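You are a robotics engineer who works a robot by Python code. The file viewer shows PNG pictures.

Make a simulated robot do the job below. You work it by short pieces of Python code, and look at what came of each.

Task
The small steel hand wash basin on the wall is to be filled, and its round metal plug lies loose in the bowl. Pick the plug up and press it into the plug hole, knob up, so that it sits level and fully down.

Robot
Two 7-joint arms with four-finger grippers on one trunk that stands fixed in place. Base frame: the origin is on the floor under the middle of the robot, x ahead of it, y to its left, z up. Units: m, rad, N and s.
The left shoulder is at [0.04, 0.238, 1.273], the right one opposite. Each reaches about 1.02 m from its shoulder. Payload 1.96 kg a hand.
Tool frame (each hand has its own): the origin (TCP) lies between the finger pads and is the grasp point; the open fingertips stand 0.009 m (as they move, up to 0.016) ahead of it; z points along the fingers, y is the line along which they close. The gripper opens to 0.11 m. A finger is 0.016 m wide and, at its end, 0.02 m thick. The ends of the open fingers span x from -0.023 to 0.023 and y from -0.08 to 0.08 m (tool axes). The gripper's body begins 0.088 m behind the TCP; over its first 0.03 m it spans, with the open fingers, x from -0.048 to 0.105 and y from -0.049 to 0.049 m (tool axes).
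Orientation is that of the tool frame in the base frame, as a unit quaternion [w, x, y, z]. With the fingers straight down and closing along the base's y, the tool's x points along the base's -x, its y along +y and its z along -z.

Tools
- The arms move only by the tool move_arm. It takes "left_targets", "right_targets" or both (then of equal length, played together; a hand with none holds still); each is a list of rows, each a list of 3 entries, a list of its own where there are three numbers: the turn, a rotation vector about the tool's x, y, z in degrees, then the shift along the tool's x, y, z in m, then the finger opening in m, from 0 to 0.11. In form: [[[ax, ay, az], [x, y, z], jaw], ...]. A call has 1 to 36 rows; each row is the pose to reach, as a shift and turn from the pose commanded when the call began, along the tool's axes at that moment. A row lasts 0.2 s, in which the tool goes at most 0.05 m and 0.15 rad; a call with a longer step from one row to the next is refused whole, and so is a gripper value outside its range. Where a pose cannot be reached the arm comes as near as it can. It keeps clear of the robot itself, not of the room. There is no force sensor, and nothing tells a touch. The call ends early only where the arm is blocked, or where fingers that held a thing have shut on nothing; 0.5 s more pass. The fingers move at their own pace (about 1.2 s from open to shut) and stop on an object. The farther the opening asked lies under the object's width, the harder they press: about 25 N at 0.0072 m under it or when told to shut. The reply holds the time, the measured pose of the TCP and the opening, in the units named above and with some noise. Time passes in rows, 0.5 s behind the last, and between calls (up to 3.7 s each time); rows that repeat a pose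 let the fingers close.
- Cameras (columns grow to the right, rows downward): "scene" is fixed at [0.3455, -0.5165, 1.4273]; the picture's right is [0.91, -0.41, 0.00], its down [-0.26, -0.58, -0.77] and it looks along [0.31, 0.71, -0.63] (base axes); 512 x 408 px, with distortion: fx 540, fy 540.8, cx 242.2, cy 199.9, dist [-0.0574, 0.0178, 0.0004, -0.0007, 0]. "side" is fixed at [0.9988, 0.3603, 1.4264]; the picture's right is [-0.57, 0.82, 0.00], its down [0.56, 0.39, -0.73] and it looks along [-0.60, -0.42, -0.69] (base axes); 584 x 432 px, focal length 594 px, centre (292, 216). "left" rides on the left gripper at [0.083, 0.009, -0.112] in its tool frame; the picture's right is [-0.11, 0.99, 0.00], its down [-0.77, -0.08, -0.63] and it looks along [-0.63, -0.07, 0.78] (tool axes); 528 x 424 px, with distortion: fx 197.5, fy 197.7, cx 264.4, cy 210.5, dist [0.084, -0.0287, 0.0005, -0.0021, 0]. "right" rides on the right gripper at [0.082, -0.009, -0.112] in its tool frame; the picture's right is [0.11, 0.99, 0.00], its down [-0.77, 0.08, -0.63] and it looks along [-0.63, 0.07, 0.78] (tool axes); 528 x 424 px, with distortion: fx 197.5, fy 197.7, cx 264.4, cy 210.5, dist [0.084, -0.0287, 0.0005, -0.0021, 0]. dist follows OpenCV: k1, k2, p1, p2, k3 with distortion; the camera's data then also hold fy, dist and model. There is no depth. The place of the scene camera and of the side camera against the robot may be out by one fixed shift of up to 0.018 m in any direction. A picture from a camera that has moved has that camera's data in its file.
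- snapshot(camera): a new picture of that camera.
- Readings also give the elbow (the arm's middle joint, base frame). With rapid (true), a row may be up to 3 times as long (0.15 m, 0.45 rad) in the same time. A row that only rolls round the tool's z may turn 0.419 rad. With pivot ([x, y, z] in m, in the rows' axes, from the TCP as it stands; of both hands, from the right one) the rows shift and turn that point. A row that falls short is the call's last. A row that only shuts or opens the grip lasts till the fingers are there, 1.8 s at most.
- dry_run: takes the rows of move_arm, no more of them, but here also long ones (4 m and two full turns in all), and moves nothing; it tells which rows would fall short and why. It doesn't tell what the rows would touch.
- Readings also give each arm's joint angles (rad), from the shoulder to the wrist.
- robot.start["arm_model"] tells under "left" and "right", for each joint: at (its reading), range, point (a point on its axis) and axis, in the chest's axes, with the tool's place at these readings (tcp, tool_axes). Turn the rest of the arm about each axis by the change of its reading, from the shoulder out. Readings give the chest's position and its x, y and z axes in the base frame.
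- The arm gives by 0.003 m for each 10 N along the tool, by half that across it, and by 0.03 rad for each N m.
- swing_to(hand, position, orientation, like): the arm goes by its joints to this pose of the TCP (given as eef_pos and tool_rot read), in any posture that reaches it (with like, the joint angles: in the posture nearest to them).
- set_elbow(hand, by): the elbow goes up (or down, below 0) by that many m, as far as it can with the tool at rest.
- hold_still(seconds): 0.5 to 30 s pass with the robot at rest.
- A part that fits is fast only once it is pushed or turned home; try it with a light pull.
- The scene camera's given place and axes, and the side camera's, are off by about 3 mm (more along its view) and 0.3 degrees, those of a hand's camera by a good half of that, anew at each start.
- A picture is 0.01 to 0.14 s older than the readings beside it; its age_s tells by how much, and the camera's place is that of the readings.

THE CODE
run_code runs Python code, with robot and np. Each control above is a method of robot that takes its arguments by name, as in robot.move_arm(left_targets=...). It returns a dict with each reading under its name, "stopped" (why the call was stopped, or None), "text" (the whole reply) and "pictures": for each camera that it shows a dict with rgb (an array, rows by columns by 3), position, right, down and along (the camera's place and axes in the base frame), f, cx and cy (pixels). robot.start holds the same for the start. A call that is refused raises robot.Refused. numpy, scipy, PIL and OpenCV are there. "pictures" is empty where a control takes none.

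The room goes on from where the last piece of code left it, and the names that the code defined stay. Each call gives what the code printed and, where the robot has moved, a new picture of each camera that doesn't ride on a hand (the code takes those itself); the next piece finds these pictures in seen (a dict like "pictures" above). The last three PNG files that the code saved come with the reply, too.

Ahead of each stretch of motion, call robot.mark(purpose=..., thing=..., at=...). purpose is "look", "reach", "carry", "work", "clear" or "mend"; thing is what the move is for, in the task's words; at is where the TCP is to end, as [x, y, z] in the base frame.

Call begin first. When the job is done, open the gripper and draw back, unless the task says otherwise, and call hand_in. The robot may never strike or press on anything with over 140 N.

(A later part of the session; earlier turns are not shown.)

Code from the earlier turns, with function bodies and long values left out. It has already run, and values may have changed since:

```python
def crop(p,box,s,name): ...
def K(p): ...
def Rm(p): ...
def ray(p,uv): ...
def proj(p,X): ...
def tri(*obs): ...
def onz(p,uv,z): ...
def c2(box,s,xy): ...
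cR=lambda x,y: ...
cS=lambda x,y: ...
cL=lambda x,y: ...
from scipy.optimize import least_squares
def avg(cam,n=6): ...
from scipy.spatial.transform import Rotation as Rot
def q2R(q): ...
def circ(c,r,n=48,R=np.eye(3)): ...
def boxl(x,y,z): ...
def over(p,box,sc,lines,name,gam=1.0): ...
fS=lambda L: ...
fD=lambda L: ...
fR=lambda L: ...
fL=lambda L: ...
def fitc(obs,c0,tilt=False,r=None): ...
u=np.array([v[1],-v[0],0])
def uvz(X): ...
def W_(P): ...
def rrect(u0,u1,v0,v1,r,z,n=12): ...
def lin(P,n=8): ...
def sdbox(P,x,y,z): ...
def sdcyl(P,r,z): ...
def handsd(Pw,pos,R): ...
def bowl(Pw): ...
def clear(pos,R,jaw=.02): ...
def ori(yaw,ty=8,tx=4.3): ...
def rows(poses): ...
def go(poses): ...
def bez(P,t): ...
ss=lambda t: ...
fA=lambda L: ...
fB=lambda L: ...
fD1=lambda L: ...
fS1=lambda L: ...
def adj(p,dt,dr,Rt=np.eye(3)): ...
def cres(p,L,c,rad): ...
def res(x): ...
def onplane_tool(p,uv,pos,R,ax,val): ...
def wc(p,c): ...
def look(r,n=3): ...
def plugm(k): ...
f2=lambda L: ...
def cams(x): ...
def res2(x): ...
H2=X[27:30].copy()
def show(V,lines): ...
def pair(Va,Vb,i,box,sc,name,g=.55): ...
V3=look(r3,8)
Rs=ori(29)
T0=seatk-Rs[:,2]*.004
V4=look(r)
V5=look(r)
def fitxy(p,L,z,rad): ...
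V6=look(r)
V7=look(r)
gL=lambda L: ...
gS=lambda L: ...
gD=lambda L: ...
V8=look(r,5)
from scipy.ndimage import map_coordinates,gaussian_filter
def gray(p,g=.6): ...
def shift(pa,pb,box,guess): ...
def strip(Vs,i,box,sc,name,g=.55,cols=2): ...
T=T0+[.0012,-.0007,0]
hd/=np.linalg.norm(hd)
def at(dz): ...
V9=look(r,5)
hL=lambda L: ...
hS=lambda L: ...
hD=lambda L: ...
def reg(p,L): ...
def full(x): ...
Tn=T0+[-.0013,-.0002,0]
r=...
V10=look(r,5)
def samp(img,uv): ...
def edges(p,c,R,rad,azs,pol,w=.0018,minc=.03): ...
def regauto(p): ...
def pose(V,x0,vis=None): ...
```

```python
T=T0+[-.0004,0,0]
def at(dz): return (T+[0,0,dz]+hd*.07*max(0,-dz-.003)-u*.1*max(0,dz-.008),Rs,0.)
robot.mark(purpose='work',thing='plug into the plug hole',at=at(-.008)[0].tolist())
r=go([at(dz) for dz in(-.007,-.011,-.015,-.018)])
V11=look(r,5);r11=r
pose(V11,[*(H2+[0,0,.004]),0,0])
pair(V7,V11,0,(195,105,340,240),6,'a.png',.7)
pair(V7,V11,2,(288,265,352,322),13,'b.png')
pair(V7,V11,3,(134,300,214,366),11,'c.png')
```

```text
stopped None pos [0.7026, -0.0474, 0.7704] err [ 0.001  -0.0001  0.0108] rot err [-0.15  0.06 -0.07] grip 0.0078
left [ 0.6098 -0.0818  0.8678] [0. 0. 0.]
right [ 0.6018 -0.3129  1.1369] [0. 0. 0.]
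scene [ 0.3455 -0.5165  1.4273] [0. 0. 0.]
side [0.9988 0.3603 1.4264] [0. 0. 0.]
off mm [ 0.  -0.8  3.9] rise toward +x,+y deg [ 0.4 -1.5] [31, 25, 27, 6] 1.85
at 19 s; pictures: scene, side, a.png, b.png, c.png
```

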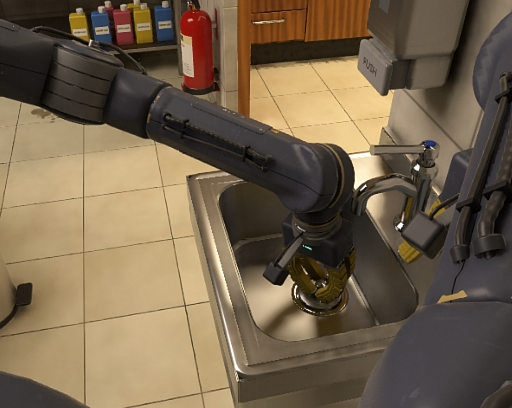

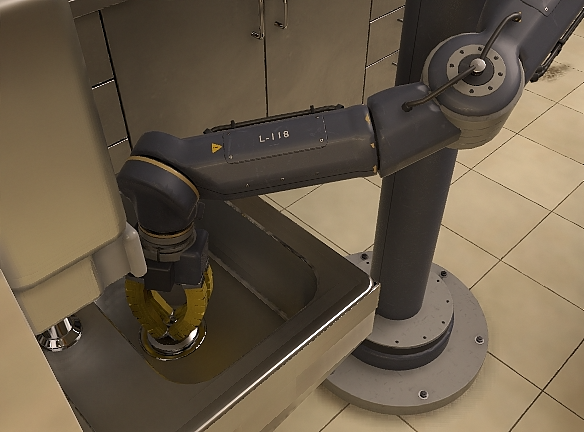

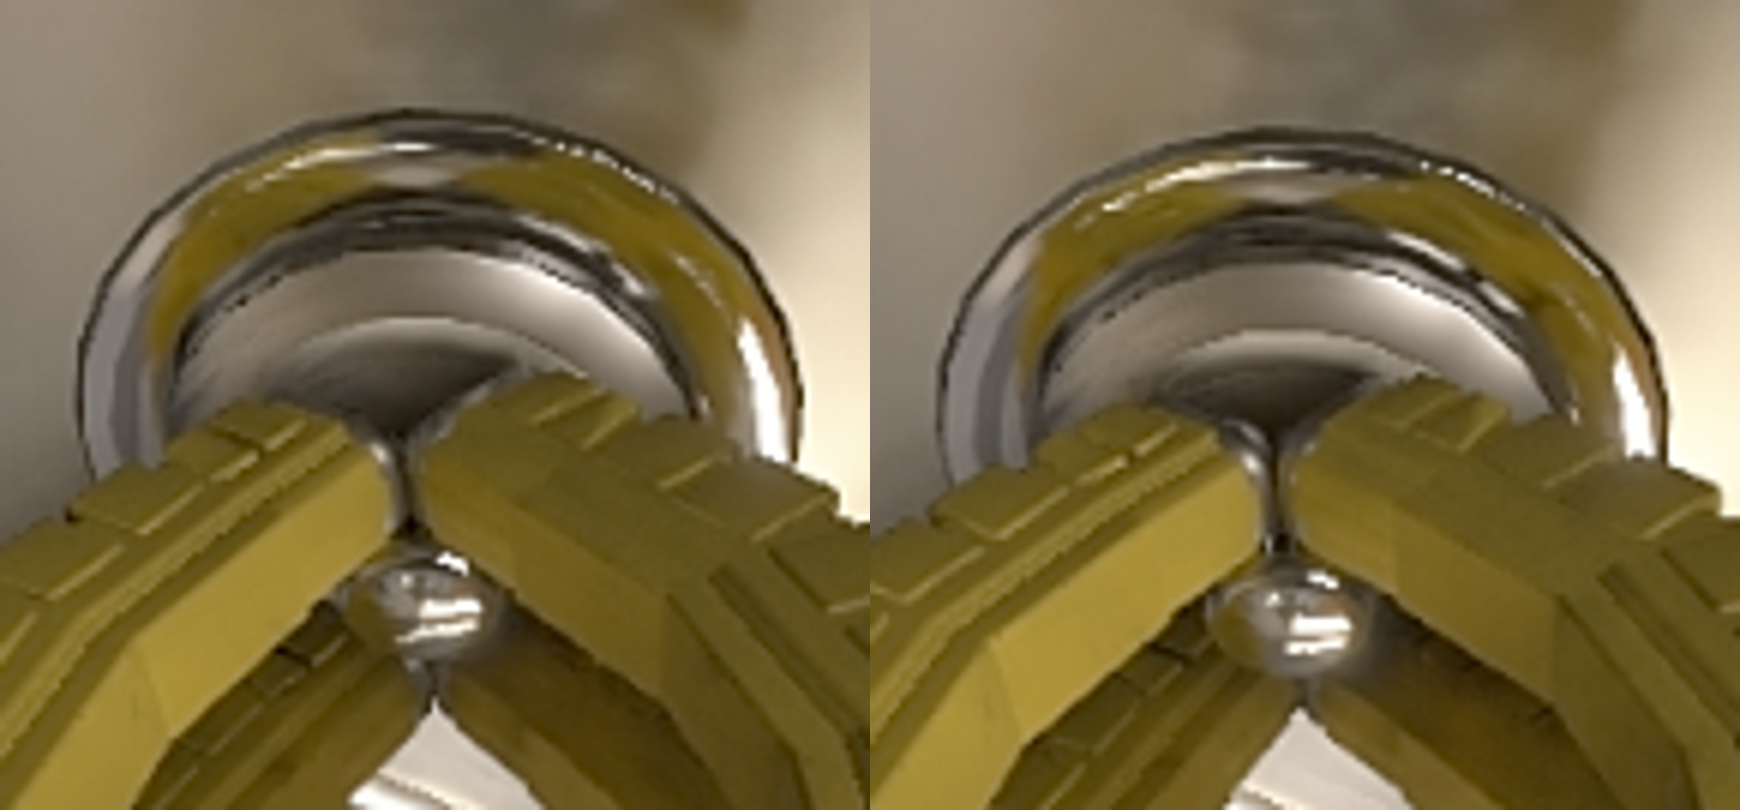

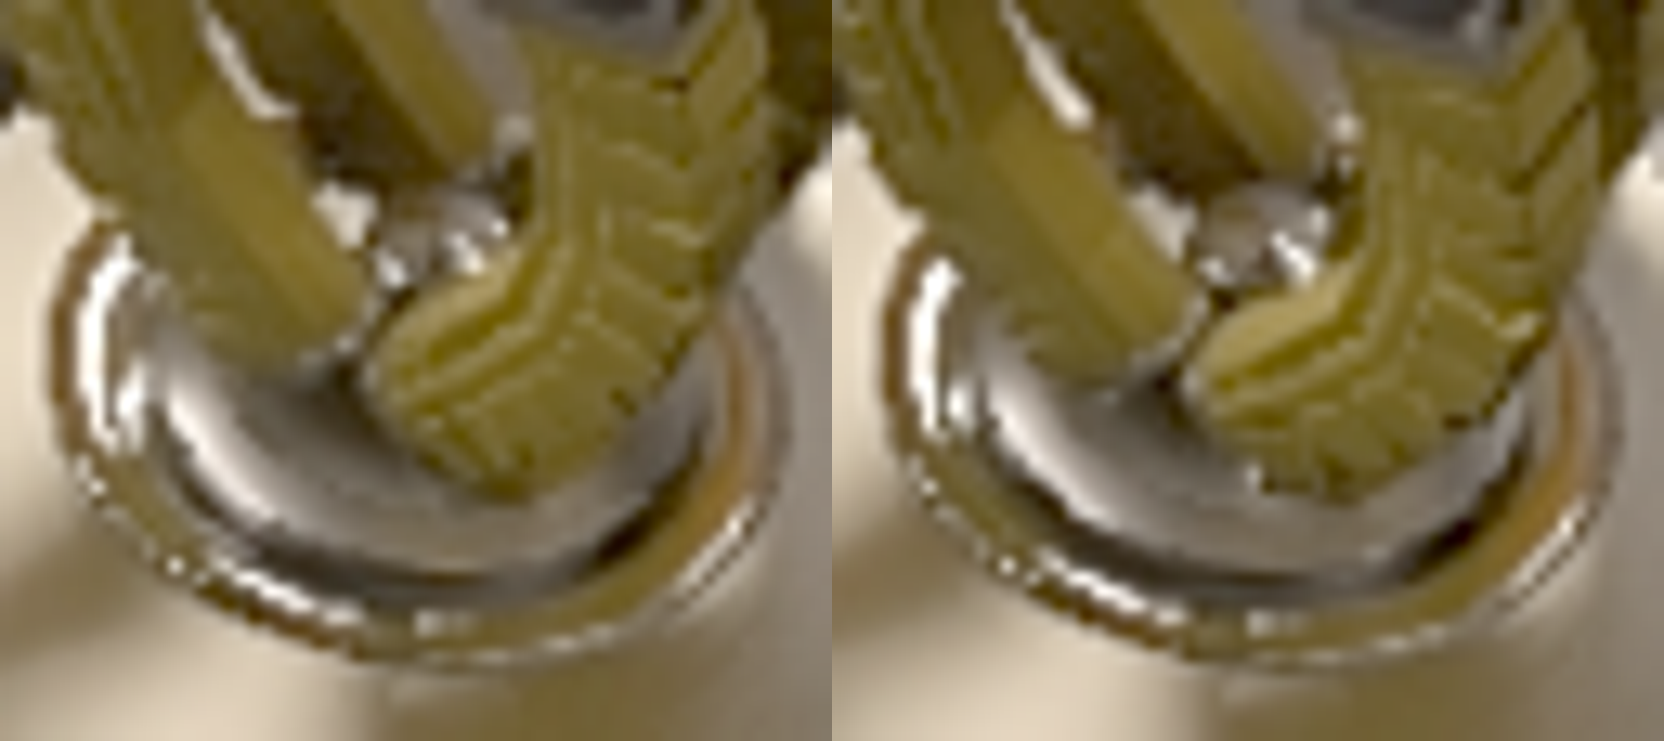

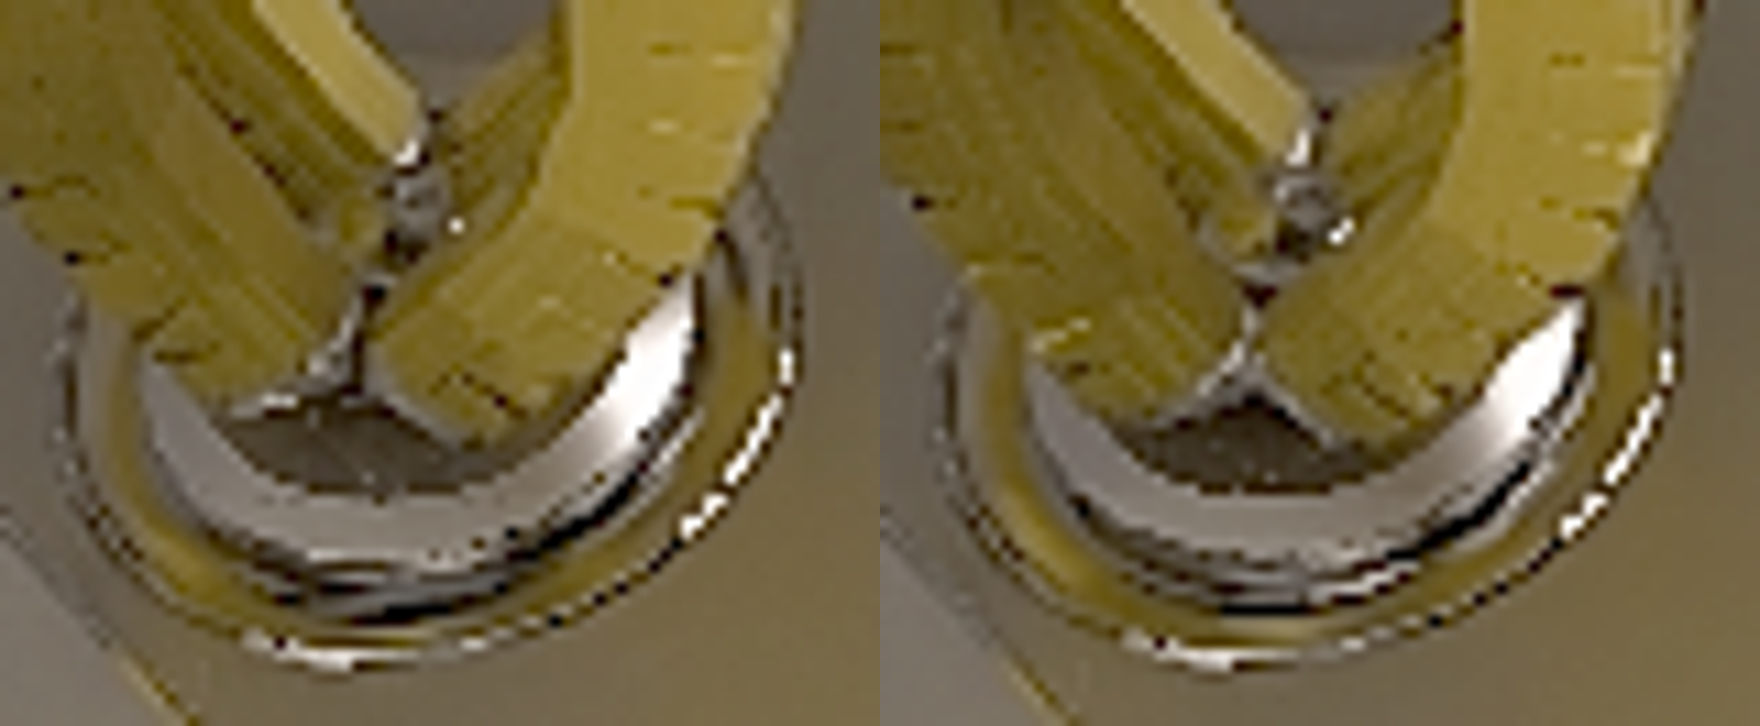

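```python
robot.mark(purpose='work',thing='plug (light pull to check it)',at=at(-.002)[0].tolist())
o_=np.array([.0005,-.0002,0])
r=go([(at(dz)[0]+o_,Rs,0.) for dz in(-.013,-.008,-.005,-.003)])
V12=look(r,5);r12=r
pose(V12,[*(H2+[0,0,.004]),0,0])
pair(V11,V12,0,(195,105,340,240),6,'a.png',.7)
pair(V11,V12,2,(288,265,352,322),13,'b.png')
pair(V11,V12,3,(134,300,214,366),11,'c.png')
```

```text
stopped None pos [0.7011, -0.0483, 0.7748] err [ 0.     -0.0008  0.0002] rot err [-0.18  0.17 -0.08] grip 0.0035
left [ 0.6084 -0.0805  0.8733] [0. 0. 0.]
right [ 0.6031 -0.3126  1.1367] [0. 0. 0.]
scene [ 0.3455 -0.5165  1.4273] [0. 0. 0.]
side [0.9988 0.3603 1.4264] [0. 0. 0.]
off mm [ 0.4 -0.6  3. ] rise toward +x,+y deg [ 0.7 -2.6] [32, 22, 33, 9] 1.72
at 20 s; pictures: scene, side, a.png, b.png, c.png
```

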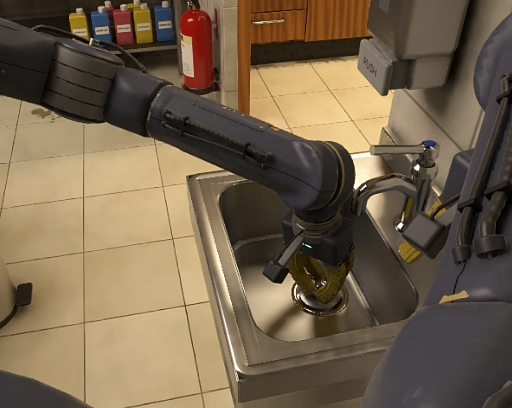

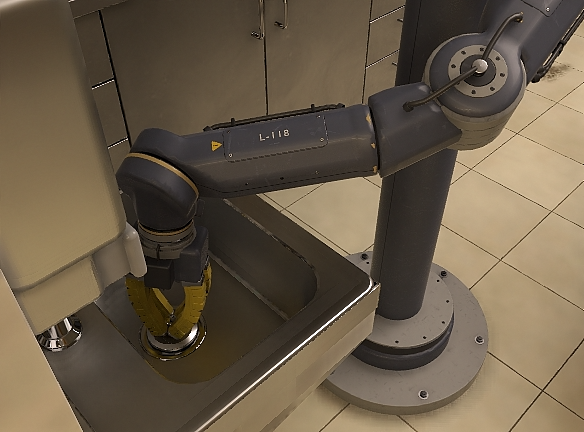

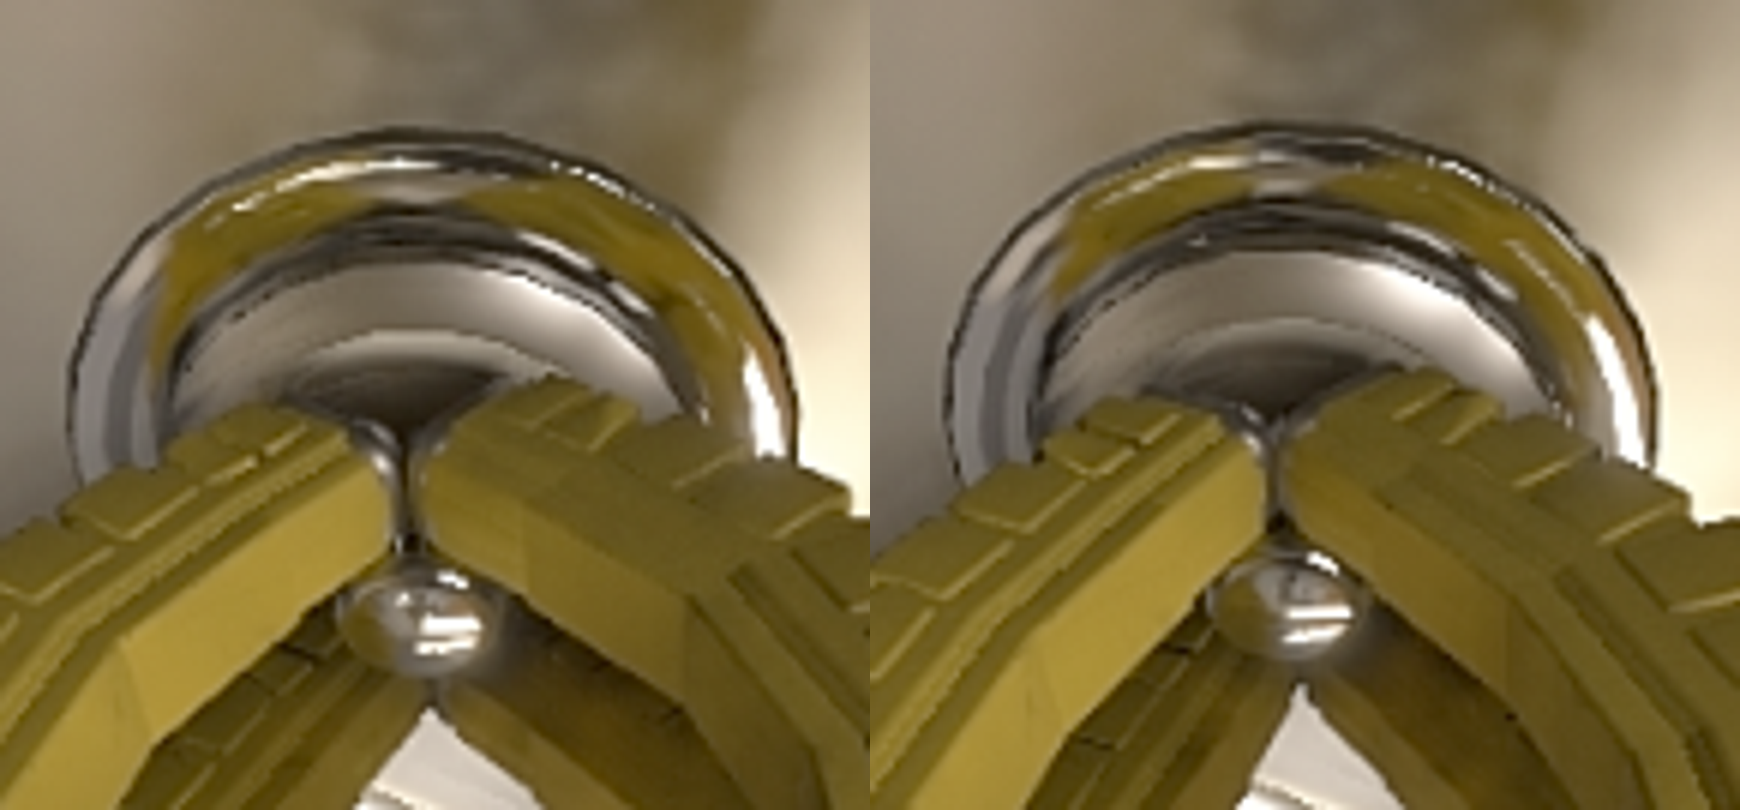

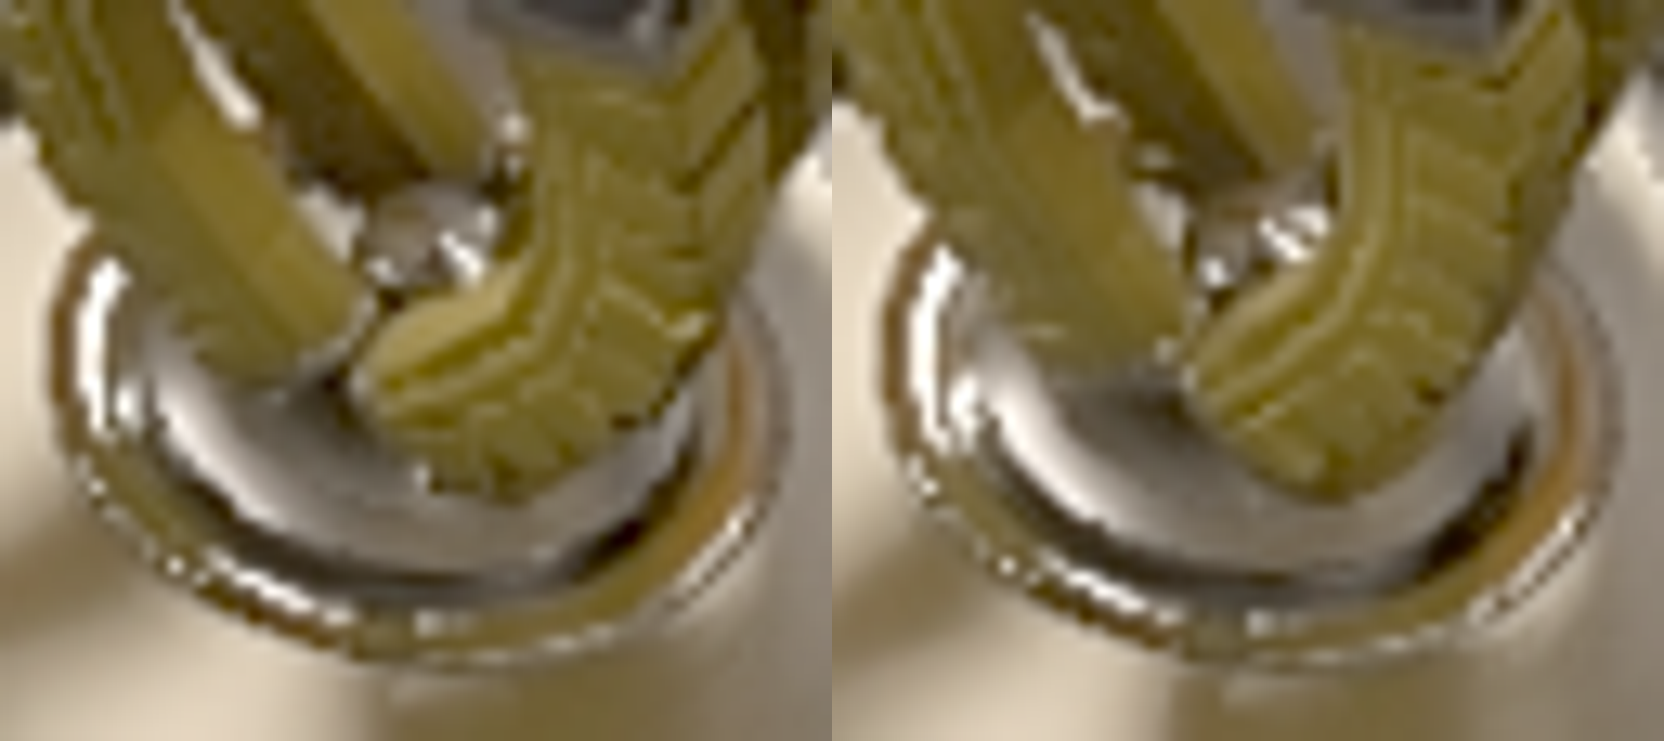

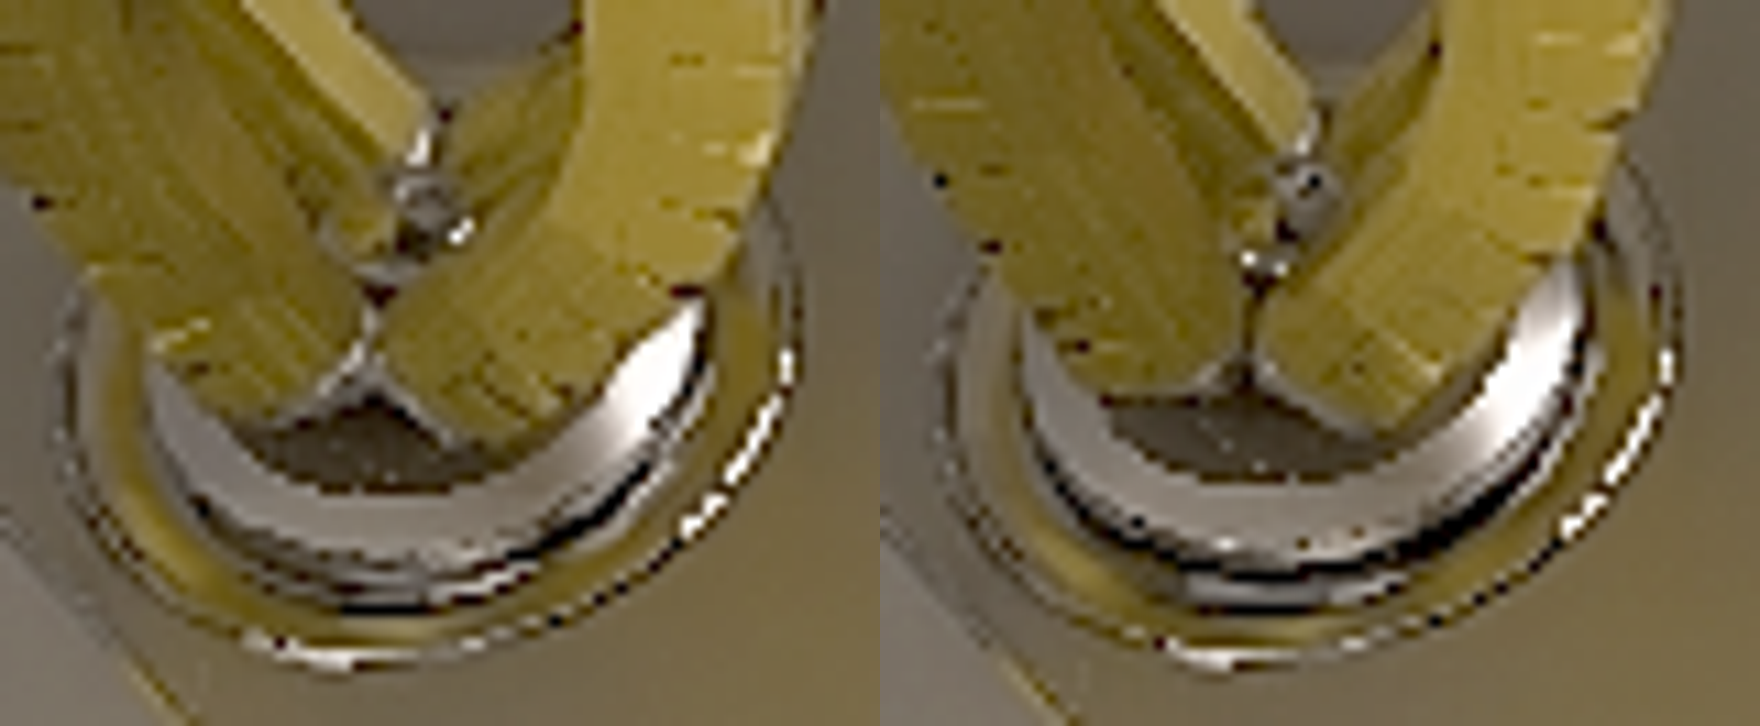

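```python
robot.mark(purpose='work',thing='plug (light pull to check it)',at=at(-.0015)[0].tolist())
r=go([(at(dz)[0]+o_,Rs,0.) for dz in(-.0022,-.0014)])
V13=look(r,5);r13=r
pose(V13,[*(H2+[0,0,.004]),0,0])
def handshift(Va,Vb,dz):
    J=[];y=[]
    for i,box,P3 in[(2,(300,230,350,263),T0-Rs[:,2]*.12+Rs[:,0]*.028),(3,(148,252,205,287),T0-Rs[:,2]*.12-Rs[:,0]*.04)]:
        Ji=np.array([(proj(Vb[i],P3+e*.001)-proj(Vb[i],P3))[0] for e in np.eye(3)]).T
        J.append(Ji);y.append(shift(Va[i],Vb[i],box,Ji@[0,0,dz*1000]))
    return np.linalg.lstsq(np.vstack(J),np.concatenate(y),rcond=None)[0].round(2)
print(handshift(V12,V13,.001))
pair(V12,V13,0,(195,105,340,240),6,'a.png',.7)
pair(V12,V13,2,(288,265,352,322),13,'b.png')
pair(V12,V13,3,(134,300,214,366),11,'c.png')
```

```text
stopped None pos [0.7011, -0.0485, 0.7755] err [ 0.     -0.001  -0.0007] rot err [0.07 0.02 0.28] grip 0.0029
left [ 0.6074 -0.0811  0.8733] [0. 0. 0.]
right [ 0.6031 -0.3126  1.1367] [0. 0. 0.]
scene [ 0.3455 -0.5165  1.4273] [0. 0. 0.]
side [0.9988 0.3603 1.4264] [0. 0. 0.]
off mm [ 0.8 -0.   3.6] rise toward +x,+y deg [ 1.8 -0.6] [30, 23, 38, 10] 1.45
[-0.57 -0.12  1.23]
at 21 s; pictures: scene, side, a.png, b.png, c.png
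```

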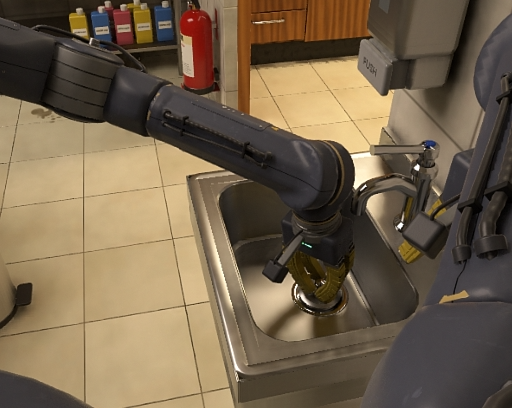

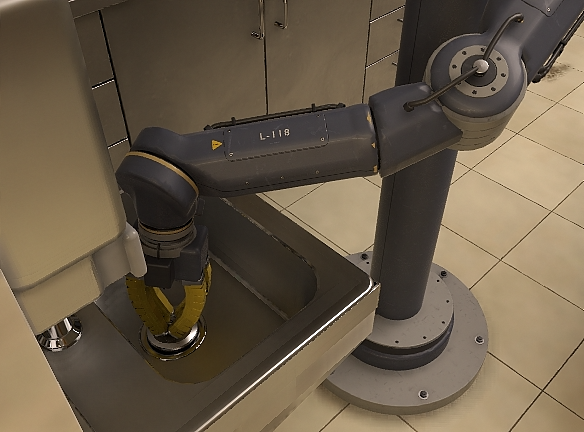

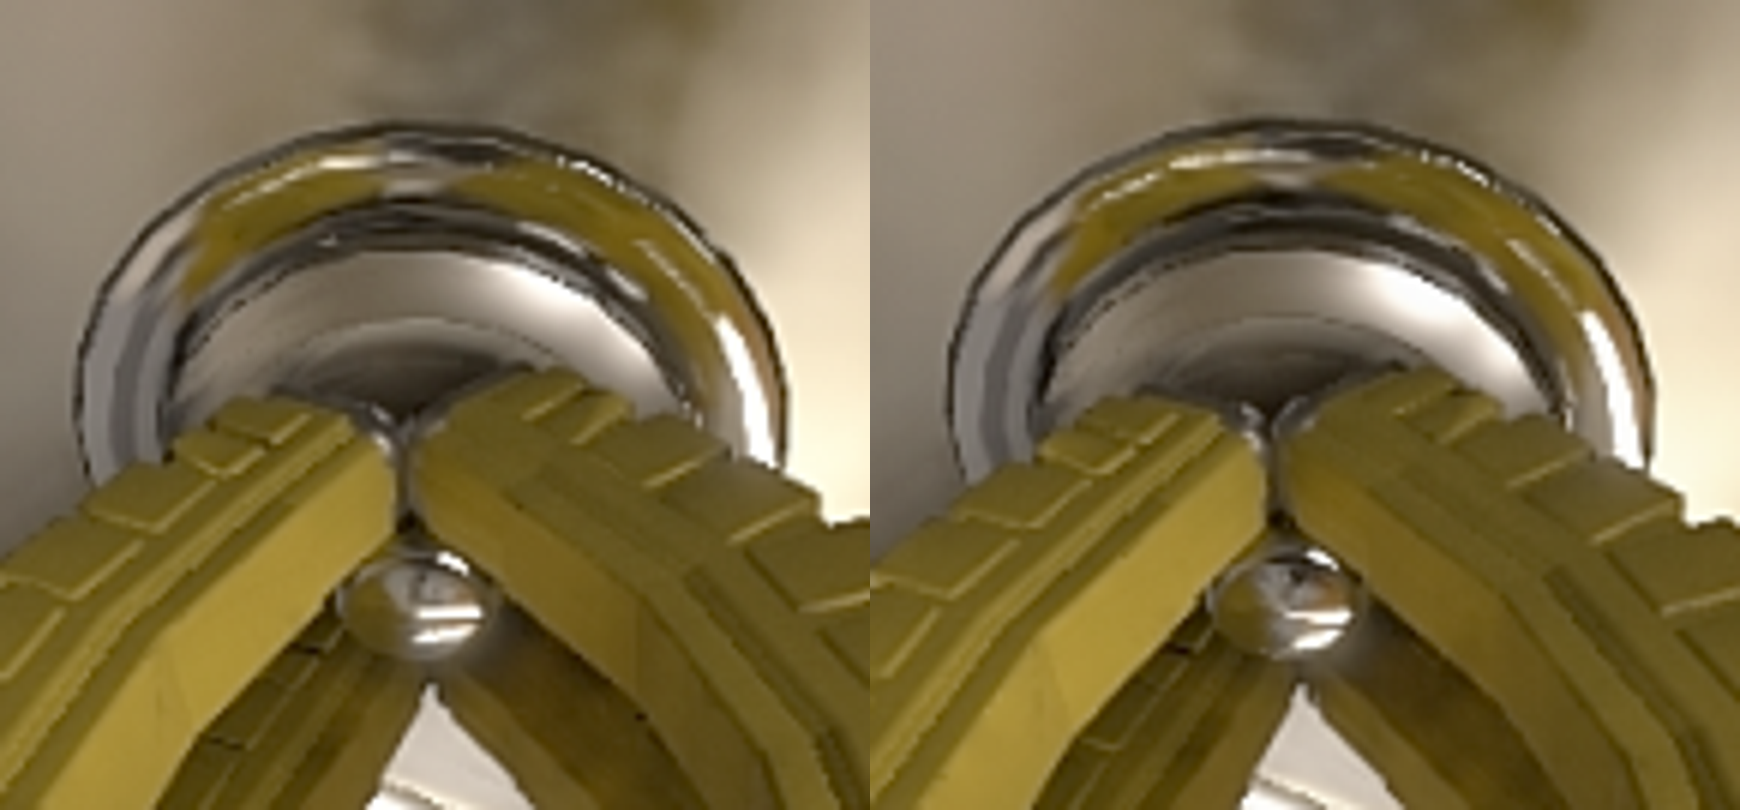

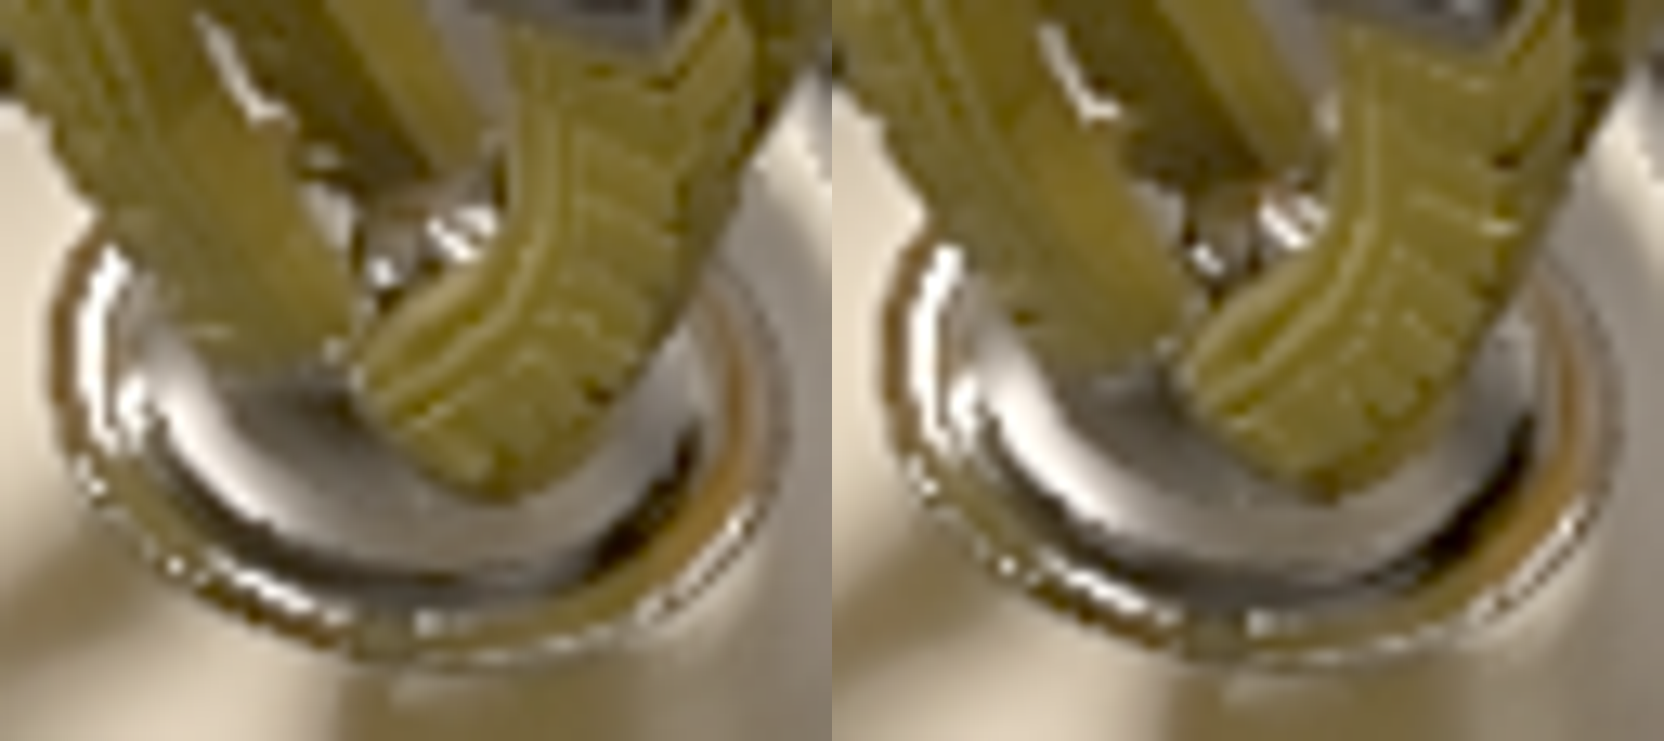

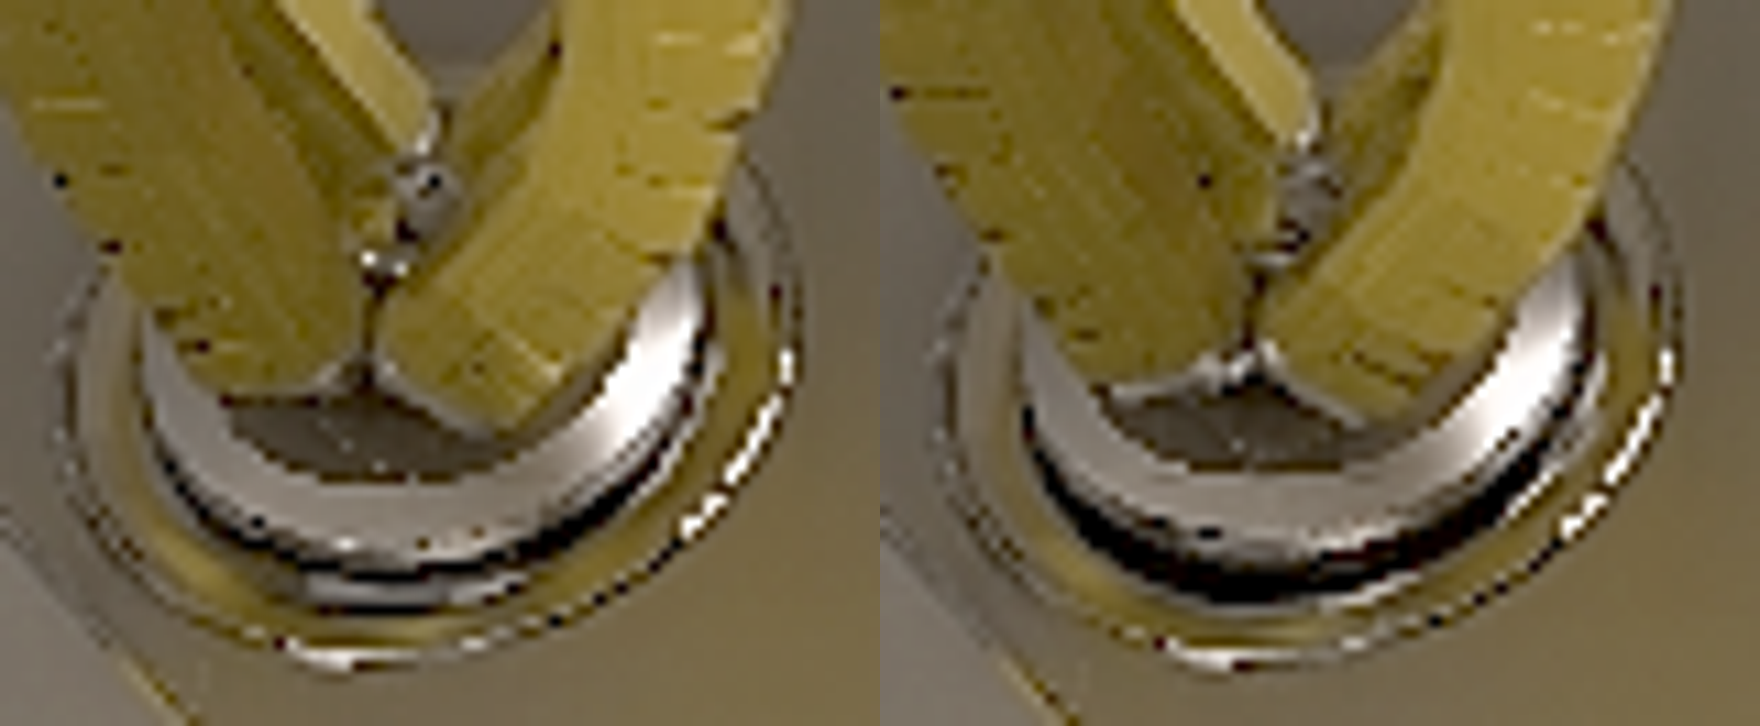

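```python
T=T0+[-.0004,.0002,0]
print(clear(*at(.03)),clear(*at(-.013)))
robot.mark(purpose='work',thing='plug into the plug hole',at=at(-.01)[0].tolist())
r=go([at(dz) for dz in(.005,.016,.026,.028,.02,.011,.005)])
V14=look(r,4);r14=r
pose(V14,[*(H2+[0,0,.012]),.03,-.05])
pair(V5,V14,0,(195,105,340,240),6,'a.png',.7)
pair(V5,V14,2,(288,265,352,322),13,'b.png')
pair(V5,V14,3,(134,300,214,366),11,'c.png')
```

```text
{'spout': 0.0099, 'lever': 0.022, 'cam': 0.038, 'body': 0.0429} {'spout': 0.0136, 'lever': 0.0259, 'cam': 0.0217, 'body': 0.0357}
stopped None pos [0.6992, -0.0479, 0.7825] err [-0.0014 -0.0008 -0.0001] rot err [ 0.11 -0.1   0.17] grip 0.0019
left [ 0.6064 -0.0819  0.8814] [0. 0. 0.]
right [ 0.6031 -0.3127  1.1367] [0. 0. 0.]
scene [ 0.3455 -0.5165  1.4273] [0. 0. 0.]
side [0.9988 0.3603 1.4264] [0. 0. 0.]
off mm [-1.9  0.1 11.1] rise toward +x,+y deg [-5.5  4.7] [23, 25, 26, 6] 1.82
at 22 s; pictures: scene, side, a.png, b.png, c.png
```

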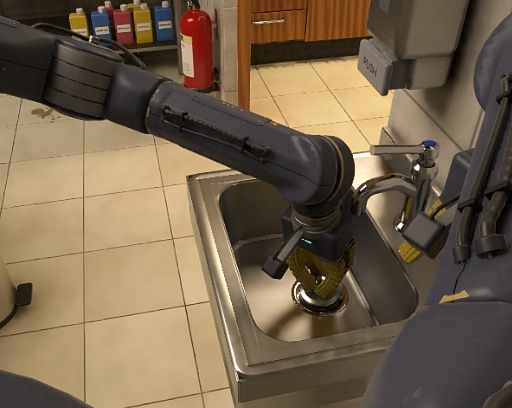

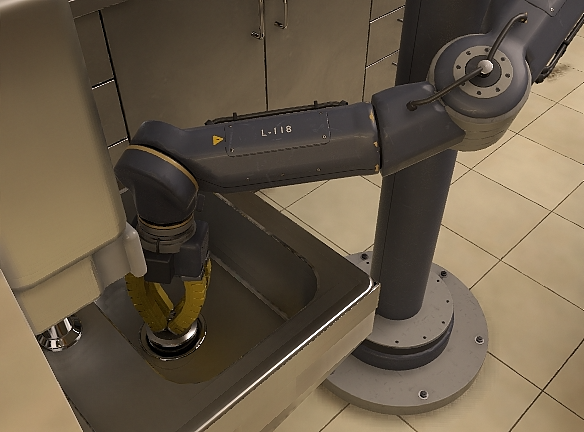

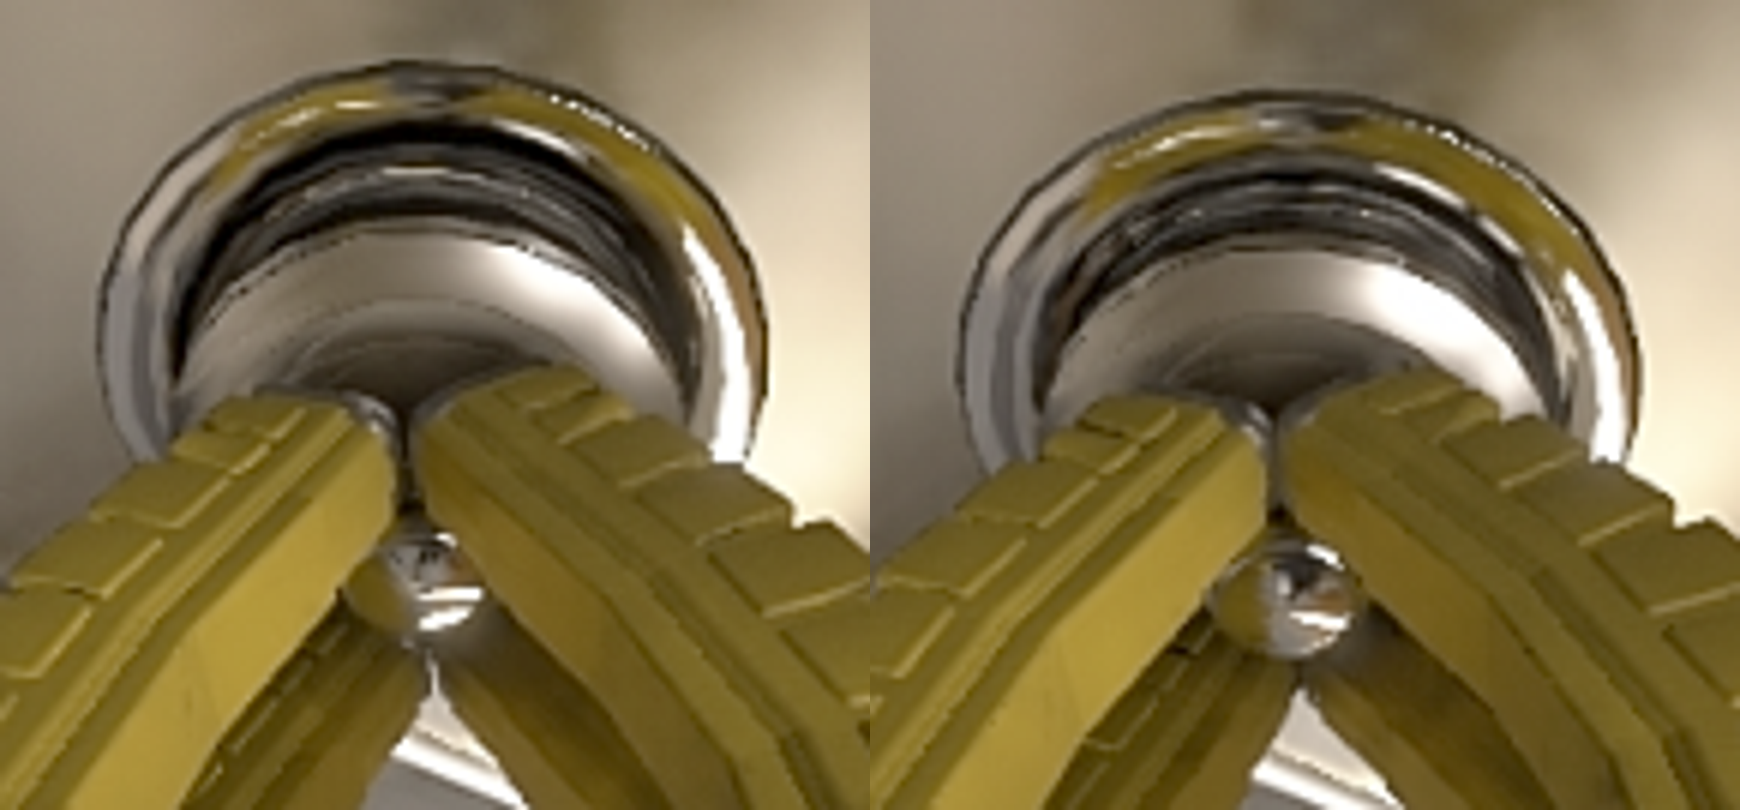

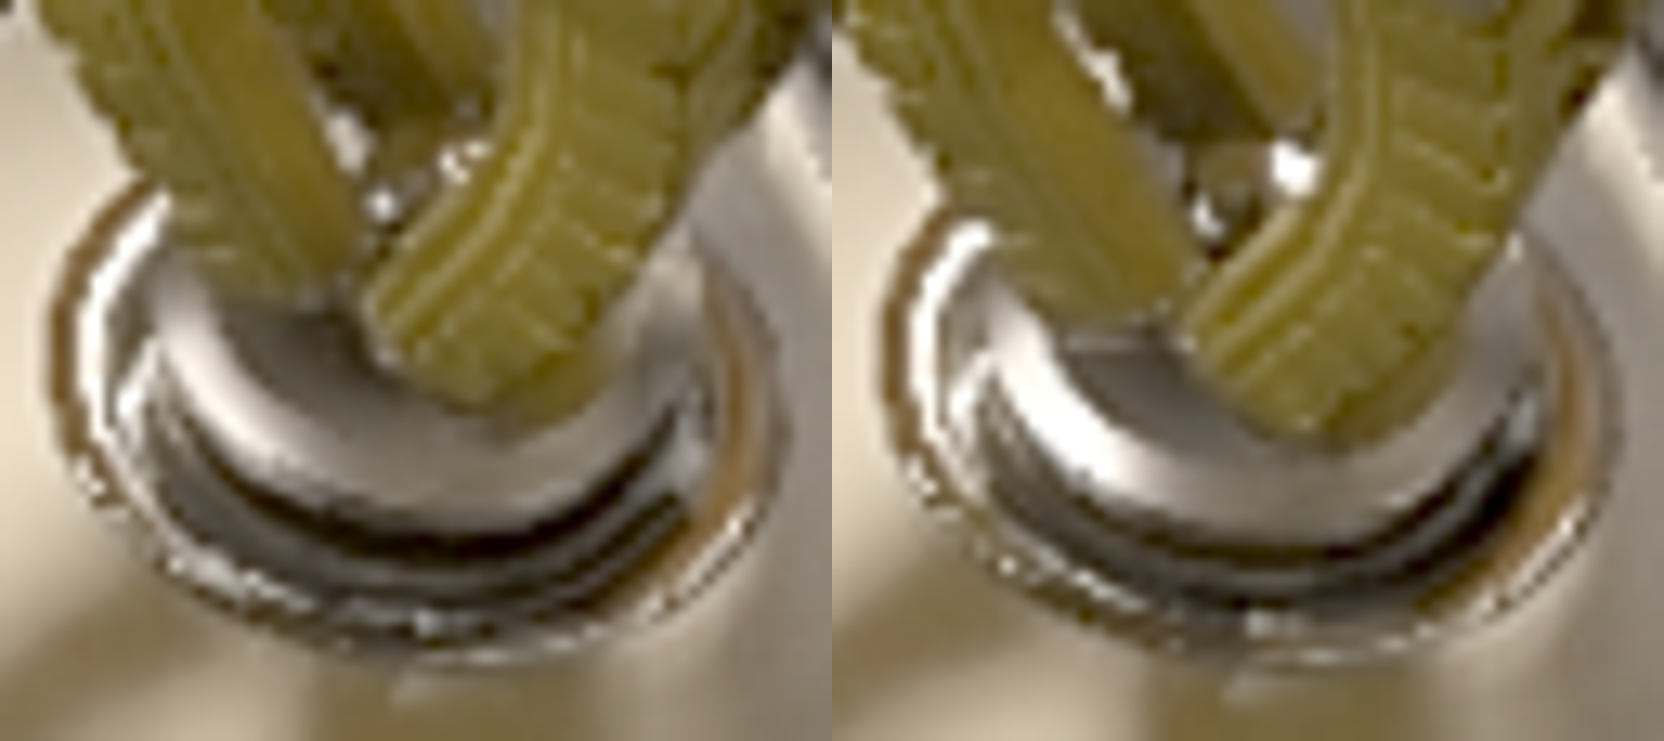

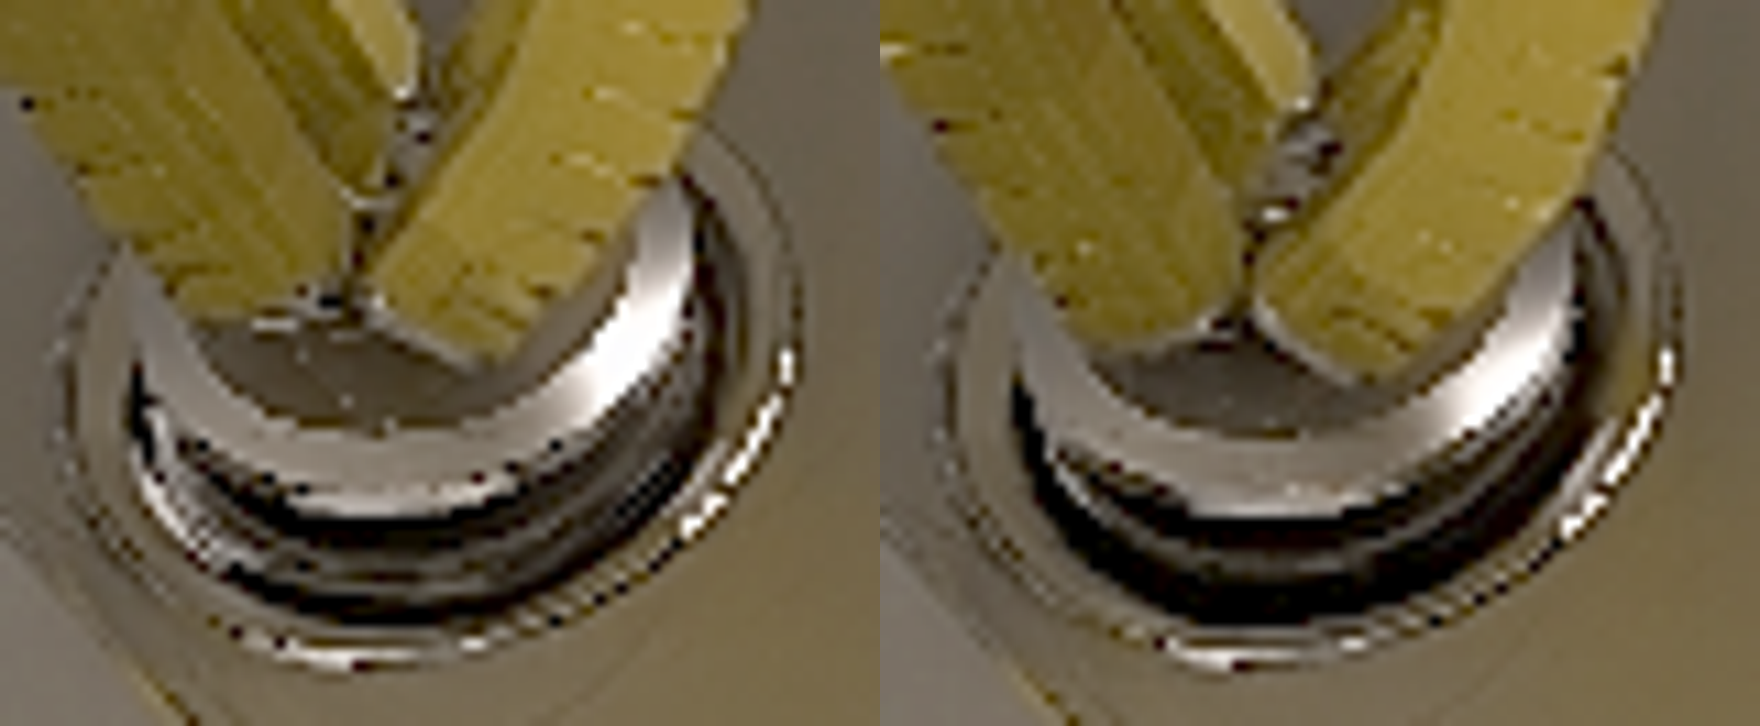

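```python
T=T0+[-.0006,.0004,0]
r=go([at(dz) for dz in(.001,-.003,-.007,-.012,-.017,-.022,-.026)])
V15=look(r,5);r15=r
pose(V15,[*(H2+[0,0,.004]),0,0])
pair(V11,V15,0,(195,105,340,240),6,'a.png',.7)
pair(V11,V15,2,(288,265,352,322),13,'b.png')
pair(V11,V15,3,(134,300,214,366),11,'c.png')
```

```text
stopped None pos [0.7045, -0.0463, 0.7654] err [0.0025 0.0006 0.0138] rot err [-0.08  0.21  0.04] grip 0.0092
left [ 0.611  -0.0793  0.8646] [0. 0. 0.]
right [ 0.6013 -0.3127  1.1364] [0. 0. 0.]
scene [ 0.3455 -0.5165  1.4273] [0. 0. 0.]
side [0.9988 0.3603 1.4264] [0. 0. 0.]
off mm [1.2 1.2 3.4] rise toward +x,+y deg [0.3 0.6] [29, 14, 33, 7] 1.77
at 24 s; pictures: scene, side, a.png, b.png, c.png
```

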